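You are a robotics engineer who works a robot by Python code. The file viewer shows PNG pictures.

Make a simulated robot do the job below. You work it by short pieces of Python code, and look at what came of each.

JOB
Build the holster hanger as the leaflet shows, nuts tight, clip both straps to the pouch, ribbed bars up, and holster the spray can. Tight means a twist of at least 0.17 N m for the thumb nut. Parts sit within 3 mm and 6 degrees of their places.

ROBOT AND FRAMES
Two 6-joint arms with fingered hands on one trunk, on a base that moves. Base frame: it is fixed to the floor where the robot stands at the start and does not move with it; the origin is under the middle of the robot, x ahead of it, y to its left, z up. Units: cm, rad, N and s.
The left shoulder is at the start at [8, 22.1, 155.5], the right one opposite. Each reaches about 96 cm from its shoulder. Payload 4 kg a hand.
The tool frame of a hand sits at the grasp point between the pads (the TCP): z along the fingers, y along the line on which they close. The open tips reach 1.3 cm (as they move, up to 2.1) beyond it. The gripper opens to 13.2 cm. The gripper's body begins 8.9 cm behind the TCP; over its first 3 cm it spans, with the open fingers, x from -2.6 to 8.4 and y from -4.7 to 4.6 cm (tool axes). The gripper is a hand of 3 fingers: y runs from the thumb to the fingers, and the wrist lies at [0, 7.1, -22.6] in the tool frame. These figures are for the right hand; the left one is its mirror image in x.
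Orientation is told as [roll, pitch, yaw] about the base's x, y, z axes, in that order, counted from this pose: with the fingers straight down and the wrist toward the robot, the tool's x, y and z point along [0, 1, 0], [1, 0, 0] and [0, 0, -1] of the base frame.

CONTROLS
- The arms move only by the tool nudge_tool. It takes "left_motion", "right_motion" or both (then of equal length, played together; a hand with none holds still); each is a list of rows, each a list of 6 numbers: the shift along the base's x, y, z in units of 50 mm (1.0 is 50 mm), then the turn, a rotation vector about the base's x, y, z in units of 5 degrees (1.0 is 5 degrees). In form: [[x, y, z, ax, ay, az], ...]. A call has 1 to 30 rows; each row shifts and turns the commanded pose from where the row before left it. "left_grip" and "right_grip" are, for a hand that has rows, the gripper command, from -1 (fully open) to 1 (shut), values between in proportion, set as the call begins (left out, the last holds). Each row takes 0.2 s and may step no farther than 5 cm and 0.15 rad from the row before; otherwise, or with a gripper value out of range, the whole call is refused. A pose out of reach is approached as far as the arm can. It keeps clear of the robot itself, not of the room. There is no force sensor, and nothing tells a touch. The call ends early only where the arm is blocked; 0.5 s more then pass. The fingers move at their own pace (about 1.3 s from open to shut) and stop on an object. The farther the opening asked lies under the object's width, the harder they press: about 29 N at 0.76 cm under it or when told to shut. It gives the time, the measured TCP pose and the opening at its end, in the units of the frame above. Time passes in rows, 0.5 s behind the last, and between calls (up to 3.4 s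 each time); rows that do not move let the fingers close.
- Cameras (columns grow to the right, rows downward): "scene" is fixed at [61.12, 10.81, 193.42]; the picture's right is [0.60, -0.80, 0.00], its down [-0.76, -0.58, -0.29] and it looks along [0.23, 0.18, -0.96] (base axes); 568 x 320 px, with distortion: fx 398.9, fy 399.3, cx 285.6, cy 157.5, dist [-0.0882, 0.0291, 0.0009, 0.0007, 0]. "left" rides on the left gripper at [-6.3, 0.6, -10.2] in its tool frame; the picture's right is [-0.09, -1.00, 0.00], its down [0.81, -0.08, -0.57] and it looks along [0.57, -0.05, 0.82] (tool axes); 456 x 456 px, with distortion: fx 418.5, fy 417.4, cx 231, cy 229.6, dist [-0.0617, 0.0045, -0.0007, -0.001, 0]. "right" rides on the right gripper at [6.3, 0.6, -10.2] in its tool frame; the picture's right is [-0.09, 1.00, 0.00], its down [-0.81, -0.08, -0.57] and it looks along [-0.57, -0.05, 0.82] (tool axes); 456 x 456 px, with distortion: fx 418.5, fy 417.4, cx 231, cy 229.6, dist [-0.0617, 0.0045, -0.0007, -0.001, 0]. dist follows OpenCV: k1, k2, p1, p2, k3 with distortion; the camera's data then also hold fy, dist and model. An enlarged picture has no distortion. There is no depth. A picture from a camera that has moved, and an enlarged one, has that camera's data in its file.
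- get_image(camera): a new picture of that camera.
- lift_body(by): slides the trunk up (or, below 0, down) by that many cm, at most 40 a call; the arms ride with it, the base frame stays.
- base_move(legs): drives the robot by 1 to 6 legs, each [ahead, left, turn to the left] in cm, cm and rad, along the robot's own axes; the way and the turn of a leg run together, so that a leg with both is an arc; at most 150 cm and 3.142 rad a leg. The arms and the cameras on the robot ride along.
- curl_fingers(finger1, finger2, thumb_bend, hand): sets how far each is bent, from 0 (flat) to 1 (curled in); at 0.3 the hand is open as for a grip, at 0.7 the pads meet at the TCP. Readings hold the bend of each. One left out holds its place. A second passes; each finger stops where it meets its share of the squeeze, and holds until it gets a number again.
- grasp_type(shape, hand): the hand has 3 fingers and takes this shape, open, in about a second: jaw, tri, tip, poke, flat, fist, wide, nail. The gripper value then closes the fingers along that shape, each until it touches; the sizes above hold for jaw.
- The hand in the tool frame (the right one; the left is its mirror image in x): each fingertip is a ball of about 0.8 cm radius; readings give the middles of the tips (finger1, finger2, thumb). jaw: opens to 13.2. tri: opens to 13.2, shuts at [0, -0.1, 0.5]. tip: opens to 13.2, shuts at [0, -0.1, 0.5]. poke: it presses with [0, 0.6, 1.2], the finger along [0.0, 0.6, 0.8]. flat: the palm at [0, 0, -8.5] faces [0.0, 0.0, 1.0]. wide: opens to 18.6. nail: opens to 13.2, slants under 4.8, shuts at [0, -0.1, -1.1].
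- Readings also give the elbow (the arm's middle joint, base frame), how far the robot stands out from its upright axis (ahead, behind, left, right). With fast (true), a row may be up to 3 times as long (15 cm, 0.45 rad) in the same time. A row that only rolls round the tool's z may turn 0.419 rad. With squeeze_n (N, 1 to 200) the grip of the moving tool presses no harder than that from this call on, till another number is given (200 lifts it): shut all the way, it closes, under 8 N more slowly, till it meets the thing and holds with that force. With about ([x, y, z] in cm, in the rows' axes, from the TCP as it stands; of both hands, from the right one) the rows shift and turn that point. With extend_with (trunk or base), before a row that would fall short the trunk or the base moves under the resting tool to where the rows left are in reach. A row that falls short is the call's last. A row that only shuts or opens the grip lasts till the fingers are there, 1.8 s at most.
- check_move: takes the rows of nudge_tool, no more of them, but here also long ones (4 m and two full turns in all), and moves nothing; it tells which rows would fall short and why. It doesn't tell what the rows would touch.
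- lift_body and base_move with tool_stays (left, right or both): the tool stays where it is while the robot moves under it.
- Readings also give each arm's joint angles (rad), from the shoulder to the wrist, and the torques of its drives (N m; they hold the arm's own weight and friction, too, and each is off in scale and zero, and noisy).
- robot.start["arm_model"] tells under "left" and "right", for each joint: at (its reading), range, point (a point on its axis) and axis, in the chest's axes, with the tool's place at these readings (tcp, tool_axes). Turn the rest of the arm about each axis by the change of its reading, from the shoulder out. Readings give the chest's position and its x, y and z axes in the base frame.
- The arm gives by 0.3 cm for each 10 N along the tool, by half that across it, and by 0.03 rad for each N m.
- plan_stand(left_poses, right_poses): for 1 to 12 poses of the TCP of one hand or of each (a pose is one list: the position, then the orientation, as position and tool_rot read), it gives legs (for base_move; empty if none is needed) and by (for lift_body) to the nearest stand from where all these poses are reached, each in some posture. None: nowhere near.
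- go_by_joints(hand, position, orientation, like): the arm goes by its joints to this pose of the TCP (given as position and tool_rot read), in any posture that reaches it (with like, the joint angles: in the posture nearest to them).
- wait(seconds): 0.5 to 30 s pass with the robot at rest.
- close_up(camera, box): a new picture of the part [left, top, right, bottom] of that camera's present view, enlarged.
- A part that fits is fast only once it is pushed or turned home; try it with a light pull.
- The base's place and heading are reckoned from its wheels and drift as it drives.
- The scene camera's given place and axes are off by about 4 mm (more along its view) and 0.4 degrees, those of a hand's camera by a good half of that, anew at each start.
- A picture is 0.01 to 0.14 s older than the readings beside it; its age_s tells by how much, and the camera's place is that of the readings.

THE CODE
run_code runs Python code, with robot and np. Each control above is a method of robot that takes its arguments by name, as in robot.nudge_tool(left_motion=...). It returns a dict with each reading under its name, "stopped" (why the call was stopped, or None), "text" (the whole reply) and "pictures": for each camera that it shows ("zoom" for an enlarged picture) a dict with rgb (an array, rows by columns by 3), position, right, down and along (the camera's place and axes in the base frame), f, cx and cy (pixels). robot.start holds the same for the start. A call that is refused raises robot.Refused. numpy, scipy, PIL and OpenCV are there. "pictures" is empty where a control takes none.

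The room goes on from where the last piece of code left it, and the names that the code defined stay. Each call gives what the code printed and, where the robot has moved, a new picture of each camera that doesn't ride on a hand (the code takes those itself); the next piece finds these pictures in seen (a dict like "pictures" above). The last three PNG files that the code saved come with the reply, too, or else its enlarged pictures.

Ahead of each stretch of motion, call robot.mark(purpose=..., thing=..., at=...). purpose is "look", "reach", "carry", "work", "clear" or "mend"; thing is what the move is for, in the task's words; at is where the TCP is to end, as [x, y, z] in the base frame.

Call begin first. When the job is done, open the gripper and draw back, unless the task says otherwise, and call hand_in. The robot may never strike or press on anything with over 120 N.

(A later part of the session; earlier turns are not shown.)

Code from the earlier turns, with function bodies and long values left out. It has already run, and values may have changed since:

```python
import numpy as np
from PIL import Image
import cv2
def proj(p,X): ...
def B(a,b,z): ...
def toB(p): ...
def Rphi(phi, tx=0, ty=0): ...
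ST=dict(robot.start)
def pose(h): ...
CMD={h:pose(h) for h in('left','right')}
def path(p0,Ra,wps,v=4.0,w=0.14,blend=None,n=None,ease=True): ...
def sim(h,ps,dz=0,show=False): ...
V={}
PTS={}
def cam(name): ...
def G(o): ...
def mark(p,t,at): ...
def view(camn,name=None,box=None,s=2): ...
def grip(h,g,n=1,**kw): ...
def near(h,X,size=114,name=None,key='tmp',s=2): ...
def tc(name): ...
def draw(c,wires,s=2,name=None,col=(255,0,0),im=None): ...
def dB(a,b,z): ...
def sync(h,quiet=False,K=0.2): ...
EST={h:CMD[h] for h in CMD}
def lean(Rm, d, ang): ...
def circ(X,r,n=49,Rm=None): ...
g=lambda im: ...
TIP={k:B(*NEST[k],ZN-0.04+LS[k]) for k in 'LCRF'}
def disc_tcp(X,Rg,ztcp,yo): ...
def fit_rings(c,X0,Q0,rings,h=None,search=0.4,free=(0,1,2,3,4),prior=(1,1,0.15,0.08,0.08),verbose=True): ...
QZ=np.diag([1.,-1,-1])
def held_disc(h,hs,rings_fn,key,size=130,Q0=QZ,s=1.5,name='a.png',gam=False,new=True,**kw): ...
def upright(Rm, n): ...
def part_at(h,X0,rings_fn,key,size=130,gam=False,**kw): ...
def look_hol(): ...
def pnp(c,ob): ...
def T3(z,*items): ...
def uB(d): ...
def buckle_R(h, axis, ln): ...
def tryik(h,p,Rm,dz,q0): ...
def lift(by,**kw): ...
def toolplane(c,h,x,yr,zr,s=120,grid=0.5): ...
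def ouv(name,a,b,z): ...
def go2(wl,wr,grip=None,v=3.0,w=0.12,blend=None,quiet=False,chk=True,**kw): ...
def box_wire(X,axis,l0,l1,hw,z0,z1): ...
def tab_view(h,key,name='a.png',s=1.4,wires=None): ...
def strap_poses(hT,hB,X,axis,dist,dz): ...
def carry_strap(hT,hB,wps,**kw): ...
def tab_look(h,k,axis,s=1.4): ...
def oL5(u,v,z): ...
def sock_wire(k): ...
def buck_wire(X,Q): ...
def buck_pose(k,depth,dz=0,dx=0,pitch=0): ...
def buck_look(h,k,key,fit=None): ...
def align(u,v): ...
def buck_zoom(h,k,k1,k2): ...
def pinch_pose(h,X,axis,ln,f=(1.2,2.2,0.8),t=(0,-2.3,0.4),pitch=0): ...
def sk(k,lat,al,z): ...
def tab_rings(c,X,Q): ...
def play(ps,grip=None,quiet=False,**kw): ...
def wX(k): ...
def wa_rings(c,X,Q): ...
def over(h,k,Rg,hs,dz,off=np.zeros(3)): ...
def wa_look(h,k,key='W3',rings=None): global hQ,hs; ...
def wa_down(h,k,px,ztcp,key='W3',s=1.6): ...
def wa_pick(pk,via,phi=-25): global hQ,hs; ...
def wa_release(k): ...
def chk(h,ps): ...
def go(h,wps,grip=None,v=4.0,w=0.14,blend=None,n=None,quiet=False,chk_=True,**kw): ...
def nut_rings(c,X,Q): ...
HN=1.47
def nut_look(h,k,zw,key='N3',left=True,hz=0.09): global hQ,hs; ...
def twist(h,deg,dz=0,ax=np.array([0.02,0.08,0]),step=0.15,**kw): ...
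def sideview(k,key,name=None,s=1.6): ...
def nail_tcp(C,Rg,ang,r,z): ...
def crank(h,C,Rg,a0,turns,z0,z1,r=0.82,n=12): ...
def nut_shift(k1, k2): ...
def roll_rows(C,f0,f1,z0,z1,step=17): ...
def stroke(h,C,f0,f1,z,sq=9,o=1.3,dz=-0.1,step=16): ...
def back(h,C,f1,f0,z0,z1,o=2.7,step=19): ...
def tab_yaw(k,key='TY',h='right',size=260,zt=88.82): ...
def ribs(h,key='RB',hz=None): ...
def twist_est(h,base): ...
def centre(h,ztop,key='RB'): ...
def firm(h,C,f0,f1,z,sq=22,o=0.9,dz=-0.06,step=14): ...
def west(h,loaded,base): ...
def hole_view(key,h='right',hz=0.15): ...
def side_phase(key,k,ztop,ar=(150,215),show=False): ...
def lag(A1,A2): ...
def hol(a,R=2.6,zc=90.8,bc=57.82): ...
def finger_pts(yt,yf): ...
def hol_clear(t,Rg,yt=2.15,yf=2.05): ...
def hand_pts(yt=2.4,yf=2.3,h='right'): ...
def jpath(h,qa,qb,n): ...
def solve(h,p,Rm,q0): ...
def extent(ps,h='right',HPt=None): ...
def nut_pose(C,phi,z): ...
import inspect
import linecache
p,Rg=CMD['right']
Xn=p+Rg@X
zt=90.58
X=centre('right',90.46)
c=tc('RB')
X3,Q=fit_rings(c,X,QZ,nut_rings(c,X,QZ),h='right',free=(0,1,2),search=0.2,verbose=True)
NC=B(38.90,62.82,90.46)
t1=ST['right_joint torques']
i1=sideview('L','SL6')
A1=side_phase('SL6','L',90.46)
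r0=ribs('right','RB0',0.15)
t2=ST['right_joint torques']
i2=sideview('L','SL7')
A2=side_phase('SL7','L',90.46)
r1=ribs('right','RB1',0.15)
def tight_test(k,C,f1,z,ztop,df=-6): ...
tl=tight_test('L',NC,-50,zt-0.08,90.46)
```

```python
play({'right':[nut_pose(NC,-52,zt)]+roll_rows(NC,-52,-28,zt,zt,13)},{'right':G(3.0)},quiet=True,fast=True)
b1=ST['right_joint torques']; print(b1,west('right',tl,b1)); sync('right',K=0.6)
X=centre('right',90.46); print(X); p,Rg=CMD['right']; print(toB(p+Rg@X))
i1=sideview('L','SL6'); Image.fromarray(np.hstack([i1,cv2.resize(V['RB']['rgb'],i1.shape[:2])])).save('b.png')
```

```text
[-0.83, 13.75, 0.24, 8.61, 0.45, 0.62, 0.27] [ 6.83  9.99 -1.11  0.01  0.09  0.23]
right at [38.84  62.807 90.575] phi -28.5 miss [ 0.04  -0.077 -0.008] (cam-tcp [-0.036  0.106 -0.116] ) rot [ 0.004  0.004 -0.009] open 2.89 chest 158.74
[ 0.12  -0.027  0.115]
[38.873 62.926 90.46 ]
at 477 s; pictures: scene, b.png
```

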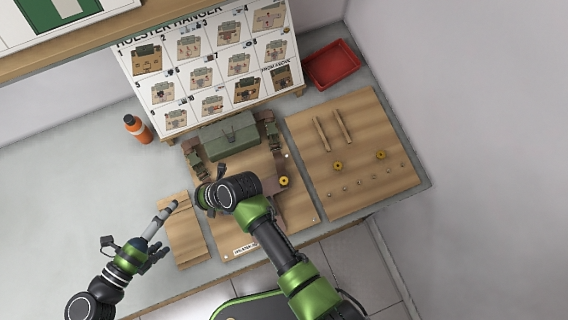

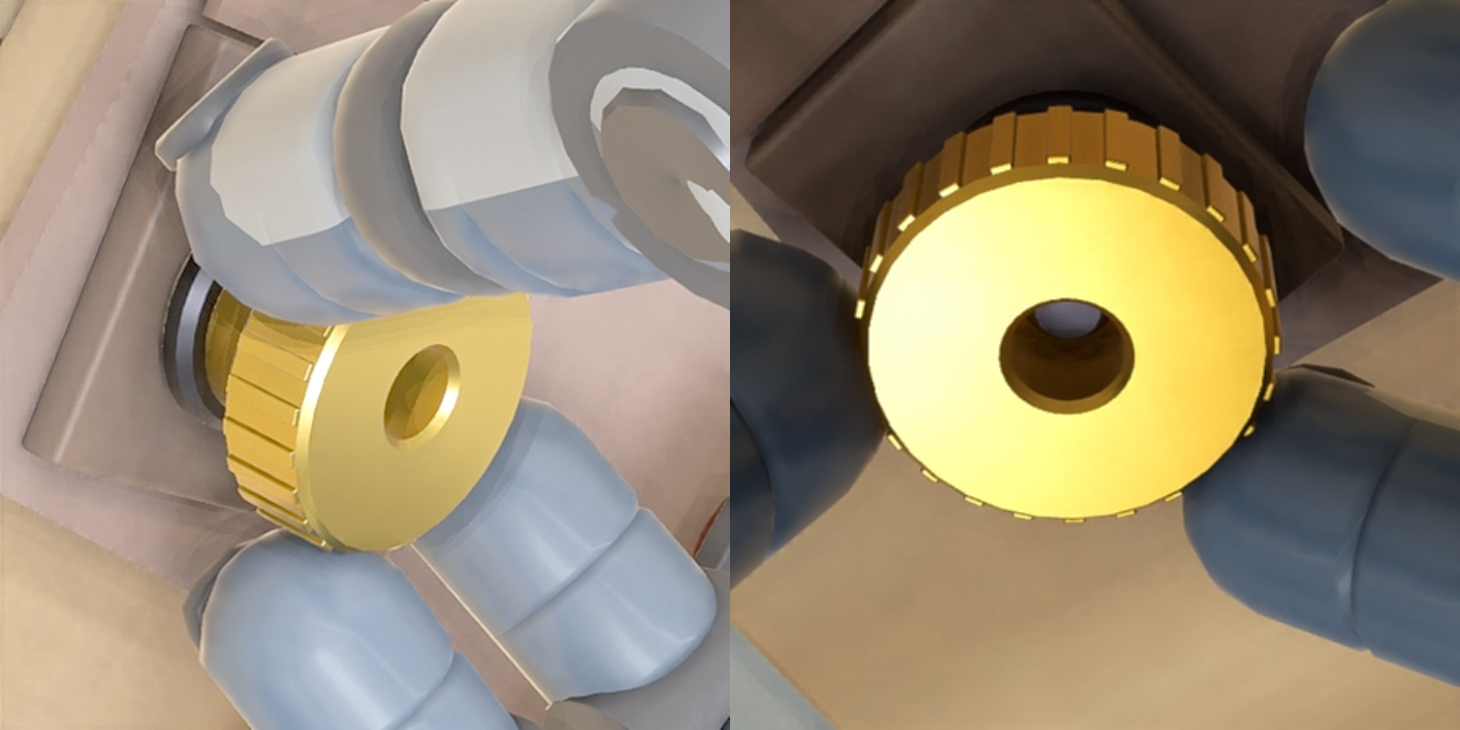

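```python
print(ST['right_fingertips'],ST['right_bend'])
NC=B(38.88,62.90,90.46)
play({'right':[nut_pose(NC,-28.5,zt)]},{'right':G(3.3)},quiet=True); print(ST['right_fingertips'],ST['right_bend']); b1=ST['right_joint torques']; print(b1)
X=centre('right',90.46); print(X); i0=sideview('L','SL5'); Image.fromarray(np.hstack([i0,cv2.resize(V['RB']['rgb'],i1.shape[:2])])).save('b.png')
```

```text
[[1.18, 2.21, 0.42], [-1.15, 1.42, 0.23], [0.0, -2.01, 0.2]] [0.61, 0.67, 0.61]
[[1.19, 2.35, 0.53], [-1.18, 2.55, 0.54], [-0.07, -2.56, 0.43]] [0.6, 0.59, 0.6]
[-1.36, 12.98, 0.11, 8.99, 0.45, 0.28, 0.54]
[0.034 0.061 0.12 ]
at 477 s; pictures: scene, b.png
```

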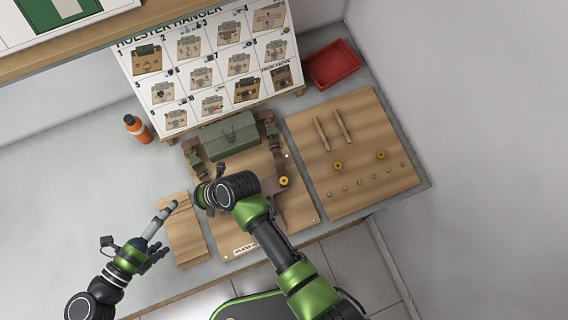

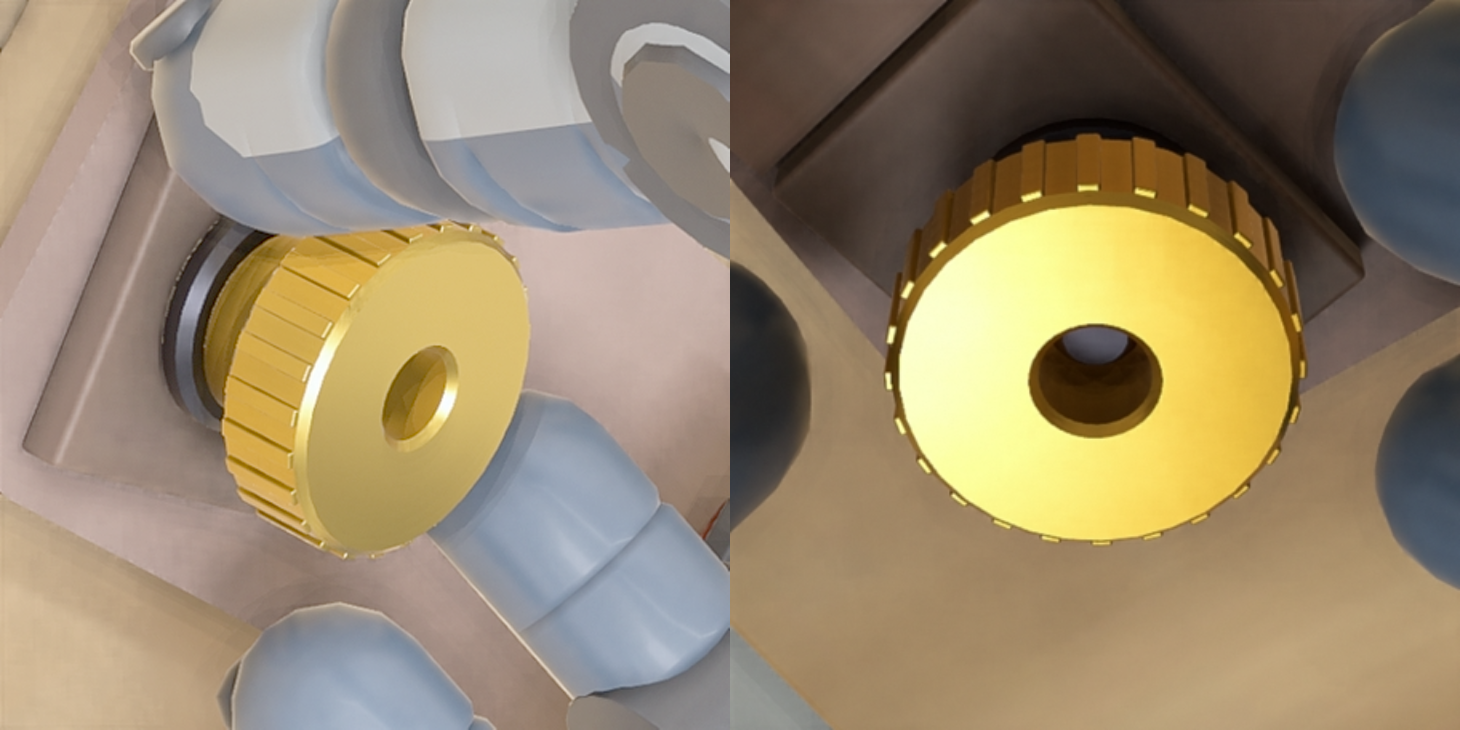

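```python
firm('right',NC,-28.5,-52,zt,sq=29,o=0.6,dz=0,step=8)
tl=tight_test('L',NC,-52,zt,90.46); print(west('right',tl,b1))
```

```text
side lag (0.5, np.float64(0.91)) slip in hand -6.3 [-0.26  0.15 -0.  ] 
 [-4.26, 10.84, 0.68, 9.04, 1.43, -0.04, 1.07] [-3.79, 10.63, 0.51, 9.3, 1.52, -0.07, 1.34] [[1.16, 1.1, 0.41], [-1.2, 1.7, 0.53], [0.05, -1.51, 0.31]] miss [0.155 0.142 0.11 ]
[-5.28  0.48 -0.27  0.05  0.04  0.27]
at 480 s; pictures: scene, b.png, a.png
```

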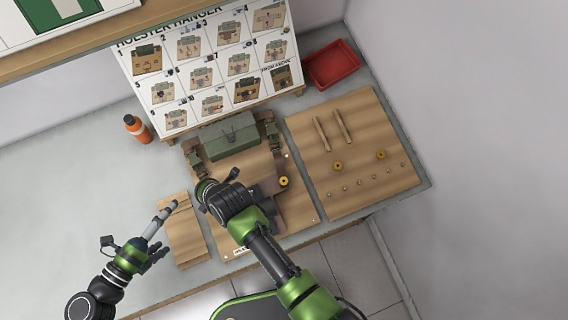

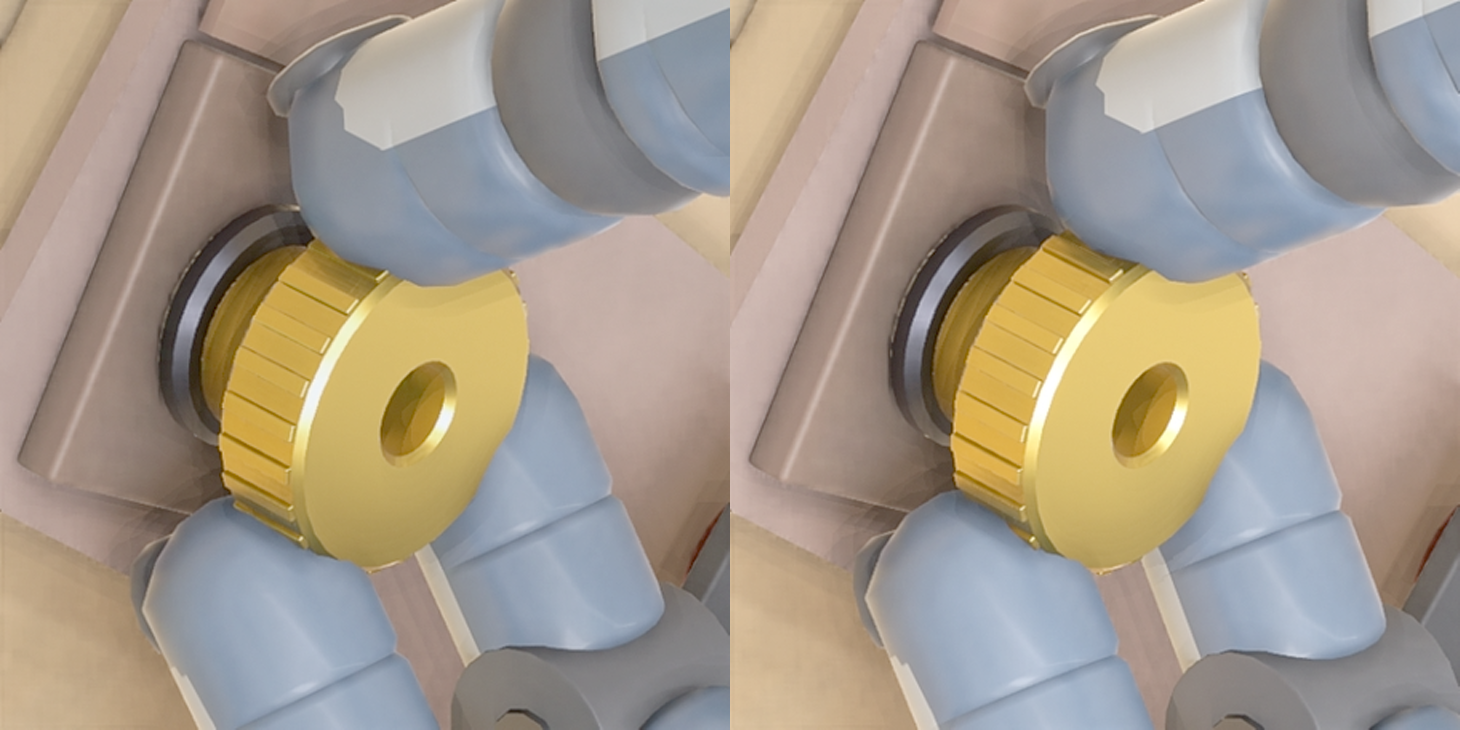

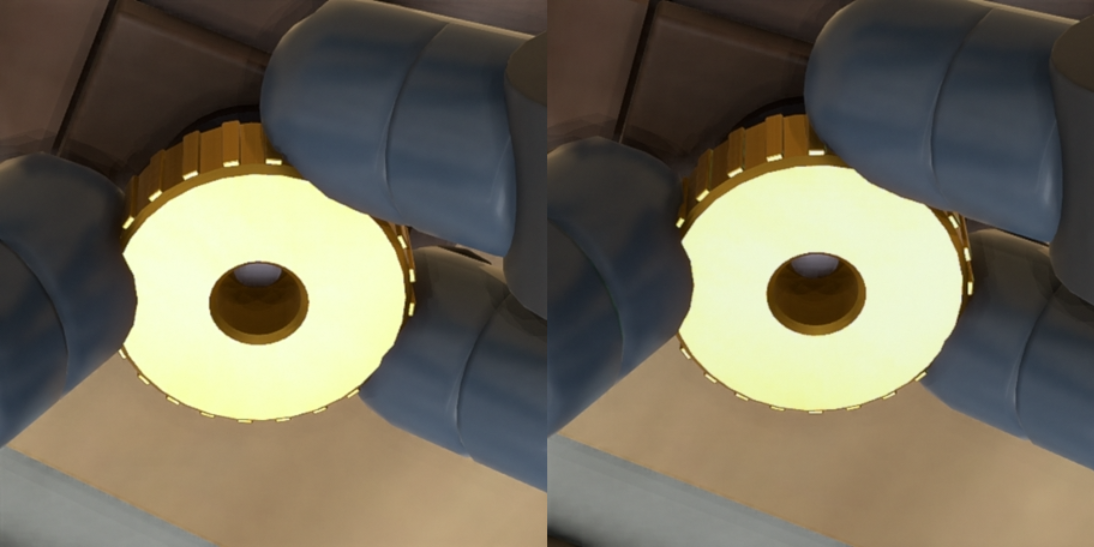

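```python
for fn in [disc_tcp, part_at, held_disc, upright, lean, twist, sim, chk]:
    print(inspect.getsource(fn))
print({k:toB(v) for k,v in PTS.items() if k.startswith('n')})
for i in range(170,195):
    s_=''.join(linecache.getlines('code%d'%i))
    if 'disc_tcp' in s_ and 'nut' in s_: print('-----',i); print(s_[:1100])
```

```text
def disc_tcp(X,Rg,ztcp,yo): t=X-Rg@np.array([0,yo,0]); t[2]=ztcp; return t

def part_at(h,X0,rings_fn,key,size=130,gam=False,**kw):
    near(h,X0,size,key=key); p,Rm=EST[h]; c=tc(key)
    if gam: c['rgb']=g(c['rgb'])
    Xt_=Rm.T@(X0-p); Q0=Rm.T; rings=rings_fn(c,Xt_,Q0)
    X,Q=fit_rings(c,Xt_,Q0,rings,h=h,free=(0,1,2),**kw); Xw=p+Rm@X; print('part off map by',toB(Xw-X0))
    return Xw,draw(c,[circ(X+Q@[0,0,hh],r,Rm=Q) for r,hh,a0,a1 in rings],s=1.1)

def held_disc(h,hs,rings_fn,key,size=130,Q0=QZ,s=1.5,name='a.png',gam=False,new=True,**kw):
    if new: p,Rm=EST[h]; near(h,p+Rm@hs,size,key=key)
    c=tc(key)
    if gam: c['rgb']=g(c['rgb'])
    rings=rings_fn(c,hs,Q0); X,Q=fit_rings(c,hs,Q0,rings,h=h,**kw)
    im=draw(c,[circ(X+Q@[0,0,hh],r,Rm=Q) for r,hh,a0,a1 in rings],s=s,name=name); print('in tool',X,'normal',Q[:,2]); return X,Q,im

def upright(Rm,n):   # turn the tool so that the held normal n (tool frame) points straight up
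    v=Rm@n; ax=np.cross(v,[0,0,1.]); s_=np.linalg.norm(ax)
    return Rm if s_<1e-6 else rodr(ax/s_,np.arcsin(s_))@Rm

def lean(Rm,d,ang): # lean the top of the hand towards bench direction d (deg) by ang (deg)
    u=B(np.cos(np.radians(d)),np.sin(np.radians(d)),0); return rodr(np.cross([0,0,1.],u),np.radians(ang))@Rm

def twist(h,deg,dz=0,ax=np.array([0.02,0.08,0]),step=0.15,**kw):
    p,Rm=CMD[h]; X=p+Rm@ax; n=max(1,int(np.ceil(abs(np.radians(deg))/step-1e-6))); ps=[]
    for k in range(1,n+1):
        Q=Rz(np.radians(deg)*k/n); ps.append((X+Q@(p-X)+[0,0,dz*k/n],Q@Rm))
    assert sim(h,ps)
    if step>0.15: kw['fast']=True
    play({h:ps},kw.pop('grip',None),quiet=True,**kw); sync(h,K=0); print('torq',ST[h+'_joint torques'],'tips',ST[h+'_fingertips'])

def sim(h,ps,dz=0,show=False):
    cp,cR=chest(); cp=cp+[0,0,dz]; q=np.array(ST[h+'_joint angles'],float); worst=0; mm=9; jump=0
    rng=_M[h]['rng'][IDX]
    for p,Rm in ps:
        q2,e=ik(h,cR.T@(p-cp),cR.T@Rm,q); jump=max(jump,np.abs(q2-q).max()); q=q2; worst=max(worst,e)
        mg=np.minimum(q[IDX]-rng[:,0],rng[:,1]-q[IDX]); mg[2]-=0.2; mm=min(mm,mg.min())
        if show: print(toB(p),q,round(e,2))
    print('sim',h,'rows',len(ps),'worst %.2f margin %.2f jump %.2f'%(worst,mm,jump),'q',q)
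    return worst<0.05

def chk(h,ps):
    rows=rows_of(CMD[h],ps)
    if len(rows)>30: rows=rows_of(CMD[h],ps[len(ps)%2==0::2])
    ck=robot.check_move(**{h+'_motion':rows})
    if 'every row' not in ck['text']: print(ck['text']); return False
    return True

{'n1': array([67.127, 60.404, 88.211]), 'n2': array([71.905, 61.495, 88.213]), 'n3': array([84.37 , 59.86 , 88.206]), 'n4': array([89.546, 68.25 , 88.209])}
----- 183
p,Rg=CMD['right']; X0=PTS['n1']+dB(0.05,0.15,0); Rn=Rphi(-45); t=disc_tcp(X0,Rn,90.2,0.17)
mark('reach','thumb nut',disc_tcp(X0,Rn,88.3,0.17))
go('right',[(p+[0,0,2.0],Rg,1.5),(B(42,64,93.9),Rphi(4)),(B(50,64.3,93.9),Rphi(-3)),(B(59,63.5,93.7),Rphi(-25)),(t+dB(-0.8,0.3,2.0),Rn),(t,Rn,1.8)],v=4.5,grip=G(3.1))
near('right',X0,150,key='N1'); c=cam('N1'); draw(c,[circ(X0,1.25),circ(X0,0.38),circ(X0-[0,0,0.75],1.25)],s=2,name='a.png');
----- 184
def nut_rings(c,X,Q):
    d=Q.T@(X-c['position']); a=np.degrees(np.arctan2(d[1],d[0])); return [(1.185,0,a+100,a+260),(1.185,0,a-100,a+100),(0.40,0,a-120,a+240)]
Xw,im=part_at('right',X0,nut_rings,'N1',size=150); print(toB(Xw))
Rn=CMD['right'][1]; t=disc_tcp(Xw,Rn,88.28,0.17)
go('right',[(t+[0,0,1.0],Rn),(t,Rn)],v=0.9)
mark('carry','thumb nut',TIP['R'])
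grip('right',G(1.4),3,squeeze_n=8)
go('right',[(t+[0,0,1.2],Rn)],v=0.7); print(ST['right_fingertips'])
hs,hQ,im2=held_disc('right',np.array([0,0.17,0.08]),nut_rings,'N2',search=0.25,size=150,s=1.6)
at 480 s; pictures: none, as the robot has not moved
```

```python
p,Rg=CMD['right']; X0=PTS['n2']+dB(0.0,0.15,-0.04); Rn=Rphi(-35); t=disc_tcp(X0,Rn,90.2,0.17)
mark('clear','thumb nut',p+[0,0,2.5])
grip('right',G(3.2),1)
wps=[(p+[0,0,2.4],Rg,1.5),(B(42.5,64,94.6),Rphi(-50)),(B(50,64.3,95.0),Rphi(-43)),(B(60,63.3,94.2),Rphi(-38)),(t+dB(-0.8,0.2,2.0),Rn),(t,Rn,1.8)]
ps=path(*CMD['right'],wps,v=4.5); print(min(hol_clear(*x,2.5,2.4) for x in ps))
mark('reach','thumb nut',disc_tcp(X0,Rn,88.28,0.17))
go('right',wps,v=4.5); sync('right',K=0.4)
Xw,im=part_at('right',X0,nut_rings,'N1',size=150); print(toB(Xw))
sync('left',True,K=0); i1=sideview('L','SL8',s=1.1); Image.fromarray(np.hstack([im,i1])).save('a.png')
```

```text
open 3.29 bend [0.6, 0.61, 0.6] tips [[1.17, 2.47, 0.52], [-1.14, 2.37, 0.53], [0.01, -2.54, 0.42]]
0.43472920795742276
sim right rows 12 worst 0.01 margin 0.26 jump 0.22 q [ 0.357  0.269  0.     1.089  0.713 -1.363  1.49 ]
right at [71.747 61.732 90.197] phi -35.2 miss [-0.09  -0.056 -0.017] (cam-tcp [ 0.192  0.061 -0.095] ) rot [-0.004  0.002 -0.004] open 3.28 chest 158.65
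right at [71.718 61.714 90.191] phi -35.2 miss [-0.072 -0.044 -0.014] (cam-tcp [ 0.192  0.061 -0.095] ) rot [-0.003  0.002 -0.003] open 3.28 chest 158.65
rings shift [ 0.105 -0.051 -0.088] tilt [0. 0.] n 143 inl 1.00 [-0.001, -0.001, 0.005]
part off map by [ 0.116  0.006 -0.088]
[72.021 61.652 88.085]
at 485 s; pictures: scene, a.png
```

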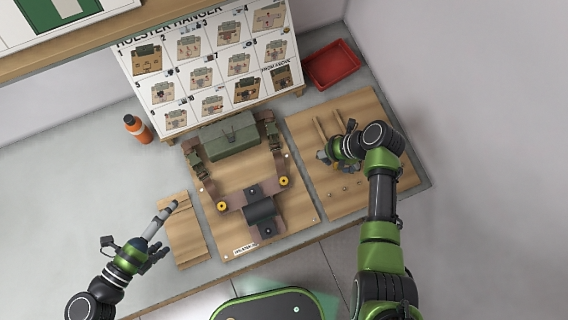

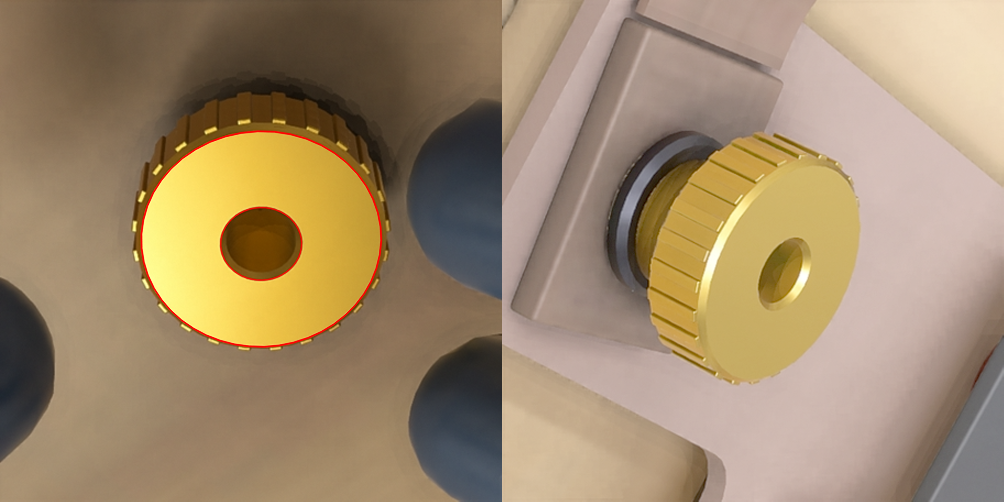

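```python
Rn=CMD['right'][1]; t=disc_tcp(Xw,Rn,88.25,0.15)
go('right',[(t+[0,0,1.0],Rn),(t,Rn)],v=0.9)
mark('carry','thumb nut',TIP['C']+[0,0,0.9])
grip('right',G(1.4),3,squeeze_n=8)
go('right',[(t+[0,0,1.3],Rn)],v=0.7); print(ST['right_fingertips'])
hs,hQ,im2=held_disc('right',np.array([0,0.12,0.09]),nut_rings,'N2',search=0.25,size=150,s=1.6)
Rg=Rphi(48); t=over('right','C',Rg,hs,HN+0.25); p,Rm=CMD['right']
wps=[(p+dB(-2,0.3,3.2),Rphi(-27),2.5),(B(58,63.6,94.6),Rphi(12)),(t+dB(1.0,0.1,1.7),Rphi(44)),(t,Rg,1.0)]
ps=path(*CMD['right'],wps,v=4.5,w=0.145); print(len(ps),[round(hol_clear(*x,1.8,1.6),1) for x in ps]); sim('right',ps)
```

```text
right at [71.901 61.753 88.241] phi -35.2 miss [ 0.015  0.074 -0.046] (cam-tcp [-0.006  0.165 -0.151] ) rot [-0.001  0.002 -0.002] open 3.28 chest 158.65
open 1.85 bend [0.65, 0.65, 0.64] tips [[1.15, 1.63, 0.43], [-1.21, 1.57, 0.56], [0.0, -1.71, 0.33]]
right at [71.915 61.728 89.53 ] phi -35.2 miss [ 0.087 -0.049 -0.099] (cam-tcp [ 0.166  0.117 -0.138] ) rot [-0.002  0.001 -0.001] open 1.79 chest 158.65
[[1.15, 1.63, 0.43], [-1.21, 1.57, 0.56], [0.0, -1.71, 0.33]]
rings shift [-0.039 -0.06   0.064] tilt [ 0.984 -0.172] n 111 inl 0.99 [-0.003, -0.003, 0.005]
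in tool [-0.039  0.18   0.026] normal [-0.003  0.017 -1.   ]
14 [np.float64(15.6), np.float64(14.4), np.float64(12.6), np.float64(10.2), np.float64(8.1), np.float64(6.4), np.float64(4.9), np.float64(3.5), np.float64(2.5), np.float64(2.2), np.float64(1.8), np.float64(1.4), np.float64(0.9), np.float64(0.7)]
sim right rows 14 worst 0.01 margin 0.10 jump 0.08 q [-0.213  0.392  0.     0.976  0.486 -1.878  0.793]
at 489 s; pictures: scene, a.png
```

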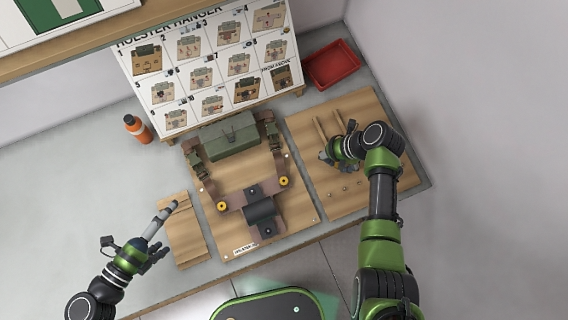

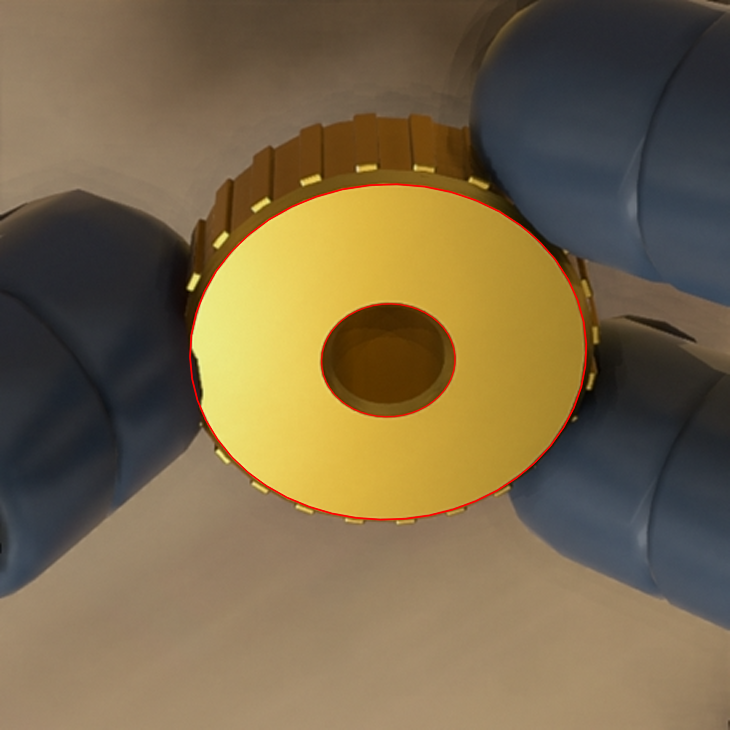

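```python
go('right',wps,v=4.5,w=0.145); sync('right',K=0.3)
p,Rm=EST['right']; hs,hQ,im2=held_disc('right',hs,nut_rings,'N2',search=0.2,size=150,s=1.6)
def place_look(k,zw):
    p,Rm=EST['right']; X=p+Rm@hs; print('nut top',toB(X),'tip',toB(TIP[k]),ST['right_fingertips'])
    Wz=TIP[k].copy(); Wz[2]=zw
    near('right',(X+Wz)/2+0.6*Rm[:,0],130,key='N4'); c=cam('N4'); c['rgb']=g(c['rgb'])
    im=draw(c,[circ(X,1.185)],s=1.6); im=draw(c,[circ(Wz,0.84),circ(Wz,0.40),circ(TIP[k],0.2)],s=1.6,col=(0,255,0),im=im)
    sync('left',True,K=0); Image.fromarray(np.hstack([im,sideview(k,'SC1')])).save('b.png')
place_look('C',89.72)
```

```text
sim right rows 14 worst 0.01 margin 0.10 jump 0.08 q [-0.213  0.392  0.     0.976  0.486 -1.878  0.793]
right at [47.595 63.341 92.452] phi 48.1 miss [-0.064  0.062 -0.018] (cam-tcp [-0.049  0.135 -0.046] ) rot [0.003 0.    0.   ] open 1.79 chest 158.74
right at [47.58  63.356 92.447] phi 48.1 miss [-0.051  0.049 -0.015] (cam-tcp [-0.049  0.135 -0.046] ) rot [0.002 0.    0.   ] open 1.79 chest 158.74
rings shift [-0.    -0.005 -0.005] tilt [0.914 0.295] n 107 inl 0.97 [-0.005, -0.005, 0.005]
in tool [-0.04   0.185  0.032] normal [ 0.005  0.016 -1.   ]
nut top [47.733 63.467 92.416] tip [47.757 63.436 90.709] [[1.15, 1.63, 0.43], [-1.21, 1.57, 0.56], [0.0, -1.71, 0.33]]
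at 493 s; pictures: scene, a.png, b.png
```

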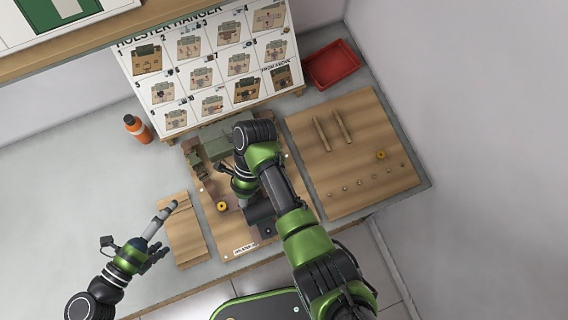

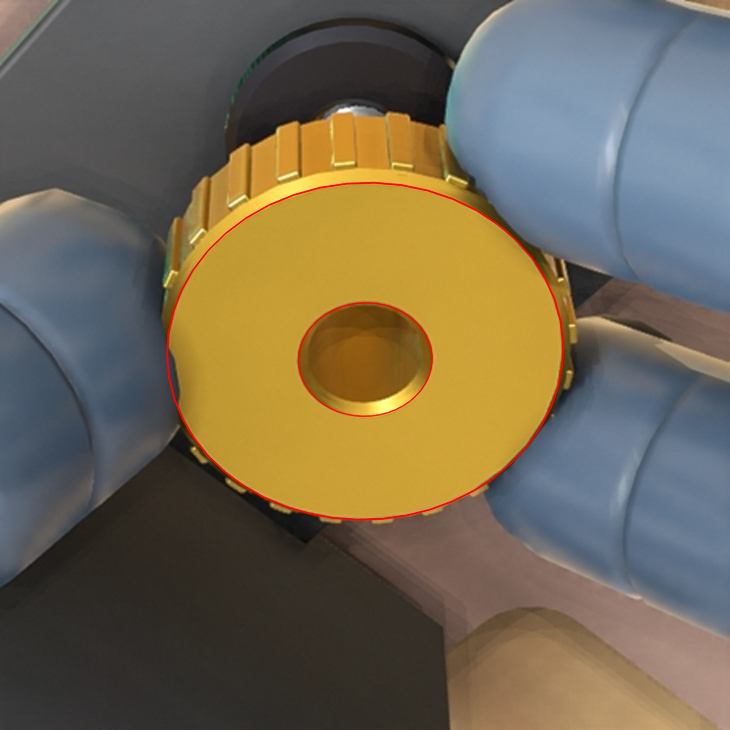

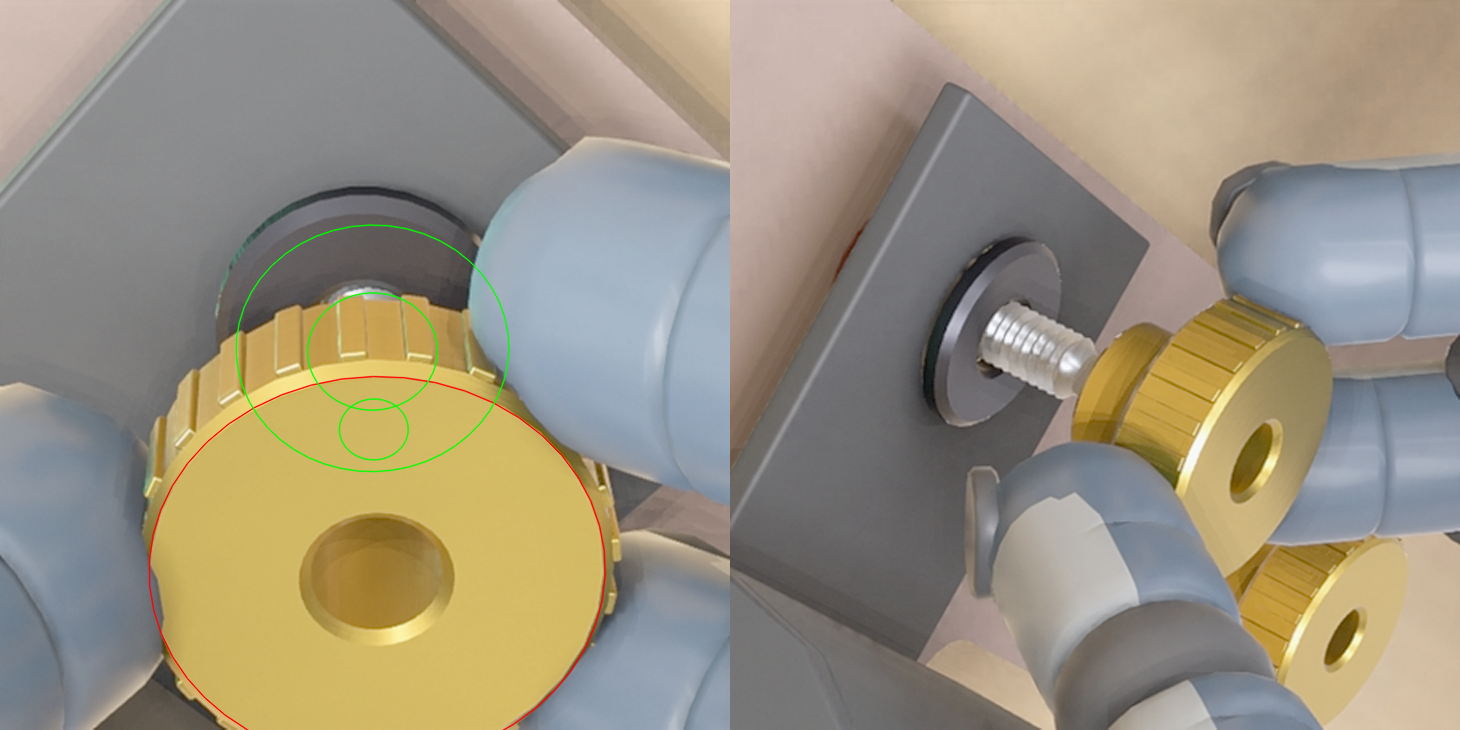

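```python
c=cam('SC1'); p,Rm=EST['right']; X=p+Rm@hs
px=lambda P:(proj(c,P)+.5)*1.6-.5
print(px(X),px(X-[0,0,1.47]),px(X-[0,0,1.71]),px(X-[0,0,2.7]),'per b',px(X+dB(0,0.1,0))-px(X),'per a',px(X+dB(0.1,0,0))-px(X))
off=np.array([524,461])-px(X); print(off)
c2=dict(c,cx=c['cx']+off[0]/1.6,cy=c['cy']+off[1]/1.6,rgb=g(c['rgb']))
W=[circ(X,1.185),circ(X,0.4),circ(X-[0,0,1.47],0.75)]+[circ(X-[0,0,d],0.32) for d in (1.9,2.2,2.7)]+[circ(X-[0,0,2.7],0.9)]
draw(c2,W,s=2.4,name='a.png');
```

```text
[510.83  455.311] [375.051 386.645] [353.429 375.709] [265.792 331.389] per b [  5.737 -10.147] per a [3.875 2.845]
[13.17   5.689]
at 493 s; pictures: a.png
```

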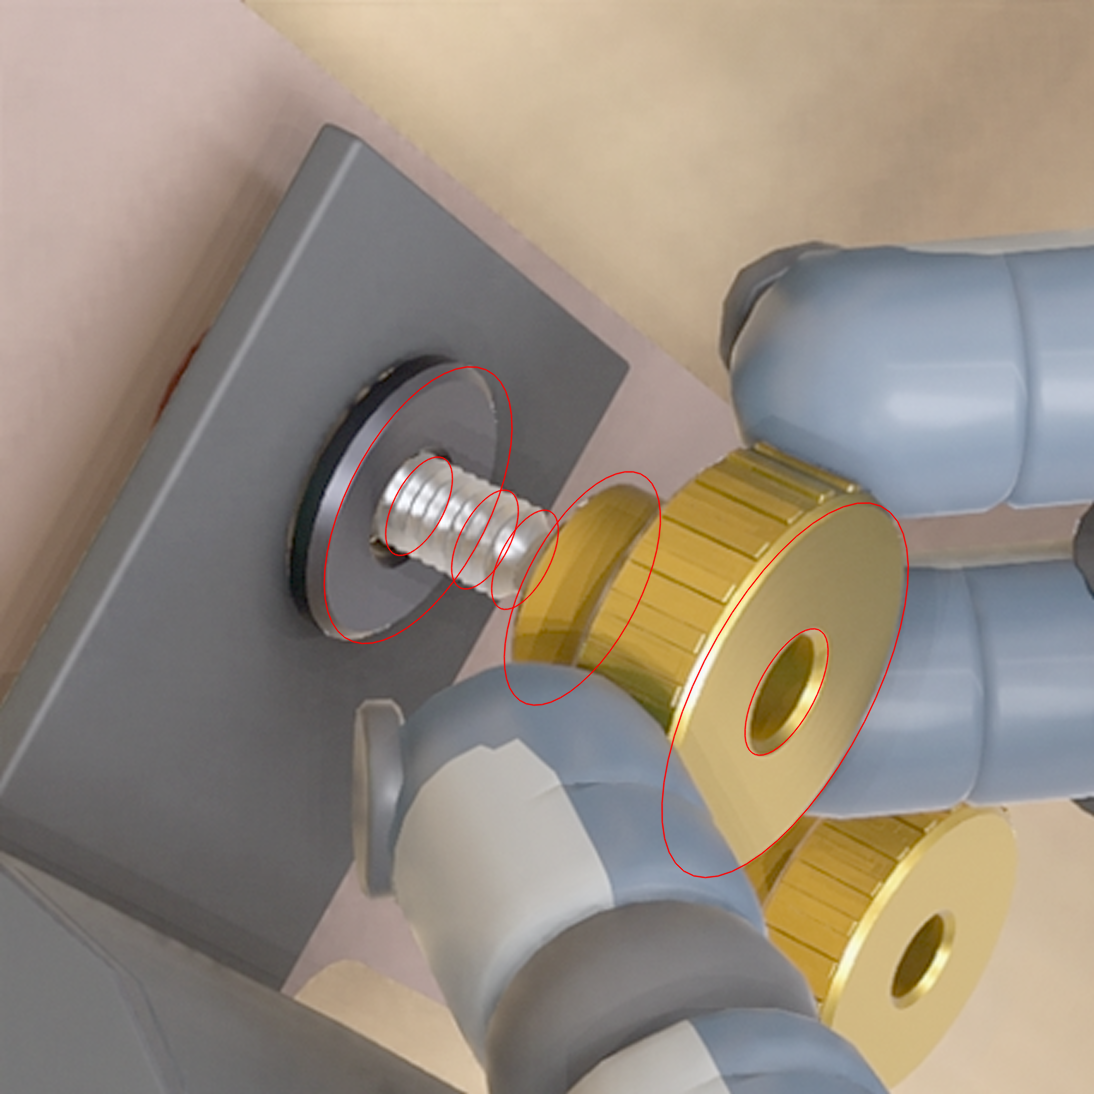

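```python
p,Rg=CMD['right']; t=p+dB(0.02,-0.04,-0.98)
mark('carry','thumb nut',t)
go('right',[(t,Rg)],v=0.3,blend=0); print(ST['right_joint torques'],ST['right_fingertips'])
i1=sideview('C','SC2')
p,Rm=EST['right']; hs,hQ,im2=held_disc('right',hs,nut_rings,'N2',search=0.15,size=150,s=1.6,name=None); print(toB(p+Rm@hs))
Image.fromarray(np.hstack([i1,im2])).save('b.png')
```

```text
right at [47.607 63.324 91.49 ] phi 48.0 miss [0.034 0.039 0.112] (cam-tcp [-0.005  0.102  0.039] ) rot [ 0.003 -0.002 -0.   ] open 1.79 chest 158.74
[-1.06, 15.21, 0.36, 8.46, 0.44, -0.28, 0.45] [[1.15, 1.63, 0.43], [-1.21, 1.57, 0.56], [-0.01, -1.7, 0.37]]
rings shift [0.005 0.011 0.017] tilt [ 0.037 -0.08 ] n 107 inl 0.95 [-0.004, -0.004, 0.004]
in tool [-0.034  0.174  0.015] normal [-0.001  0.001 -1.   ]
[47.749 63.43  91.476]
at 494 s; pictures: scene, b.png
```

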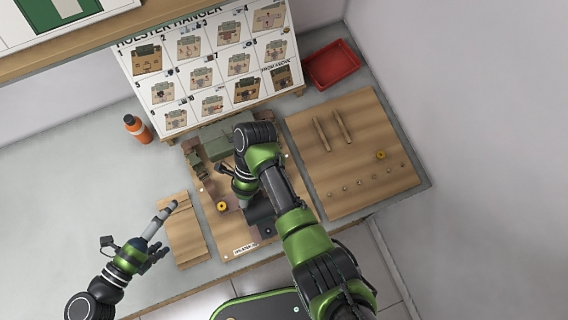

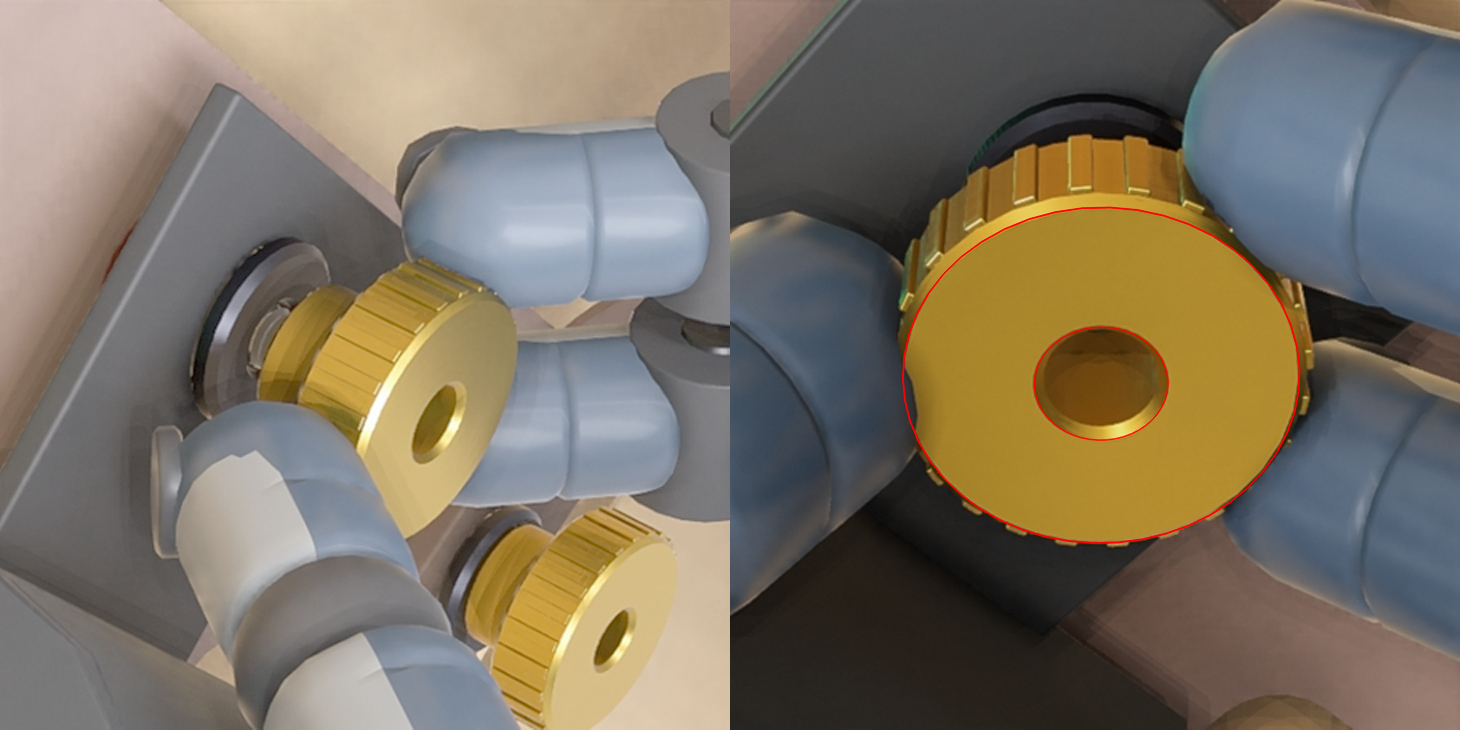

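```python
p,Rg=CMD['right']; NC=p+Rg@hs
for zz in (91.4,91.6,91.9):
    print(zz,[(f,round(hol_clear(*nut_pose(NC,f,zz),2.15,2.05),2)) for f in(-35,-30,-25,-20,40,45,50,55,60)])
print([(f,round(hol_clear(*nut_pose(NC,f,91.4),1.75,1.6),2)) for f in(-35,-30,-25,-20,40,45,50,55,60)])
mark('work','thumb nut',nut_pose(NC,-24,91.4)[0])
twist('right',-72,-0.1,ax=hs.copy(),step=0.21)
i1=sideview('C','SC3'); p,Rm=EST['right']; hs,hQ,im2=held_disc('right',hs,nut_rings,'N2',search=0.15,size=150,s=1.6,name=None); print(toB(p+Rm@hs))
Image.fromarray(np.hstack([i1,im2])).save('b.png')
v=view('right'); Image.fromarray(cv2.resize(g(v['rgb']),None,fx=2,fy=2)).save('a.png')
```

```text
91.4 [(-35, np.float64(-0.45)), (-30, np.float64(-0.3)), (-25, np.float64(-0.13)), (-20, np.float64(0.07)), (40, np.float64(0.24)), (45, np.float64(0.04)), (50, np.float64(-0.14)), (55, np.float64(-0.3)), (60, np.float64(-0.44))]
91.6 [(-35, np.float64(-0.35)), (-30, np.float64(-0.2)), (-25, np.float64(-0.04)), (-20, np.float64(0.15)), (40, np.float64(0.33)), (45, np.float64(0.14)), (50, np.float64(-0.03)), (55, np.float64(-0.18)), (60, np.float64(-0.32))]
91.9 [(-35, np.float64(-0.19)), (-30, np.float64(-0.05)), (-25, np.float64(0.11)), (-20, np.float64(0.29)), (40, np.float64(0.48)), (45, np.float64(0.29)), (50, np.float64(0.13)), (55, np.float64(-0.01)), (60, np.float64(-0.14))]
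[(-35, np.float64(-0.22)), (-30, np.float64(-0.09)), (-25, np.float64(0.05)), (-20, np.float64(0.21)), (40, np.float64(0.46)), (45, np.float64(0.28)), (50, np.float64(0.12)), (55, np.float64(-0.03)), (60, np.float64(-0.15))]
sim right rows 6 worst 0.00 margin 0.24 jump 0.18 q [-0.178  0.15   0.     1.286  0.68  -1.203  1.81 ]
right at [47.604 63.532 91.39 ] phi -23.8 miss [0.122 0.015 0.162] (cam-tcp [ 0.03   0.178 -0.236] ) rot [0.002 0.001 0.003] open 1.82 chest 158.74
torq [-0.47, 10.48, 0.17, 7.55, 0.11, 0.05, 0.48] tips [[1.15, 1.63, 0.43], [-1.21, 1.57, 0.56], [-0.01, -1.7, 0.37]]
rings shift [-0.01   0.02   0.036] tilt [ 0.542 -0.162] n 109 inl 0.98 [-0.003, -0.003, 0.003]
in tool [-0.044  0.154 -0.022] normal [-0.003  0.009 -1.   ]
[47.727 63.429 91.411]
at 496 s; pictures: scene, b.png, a.png
```

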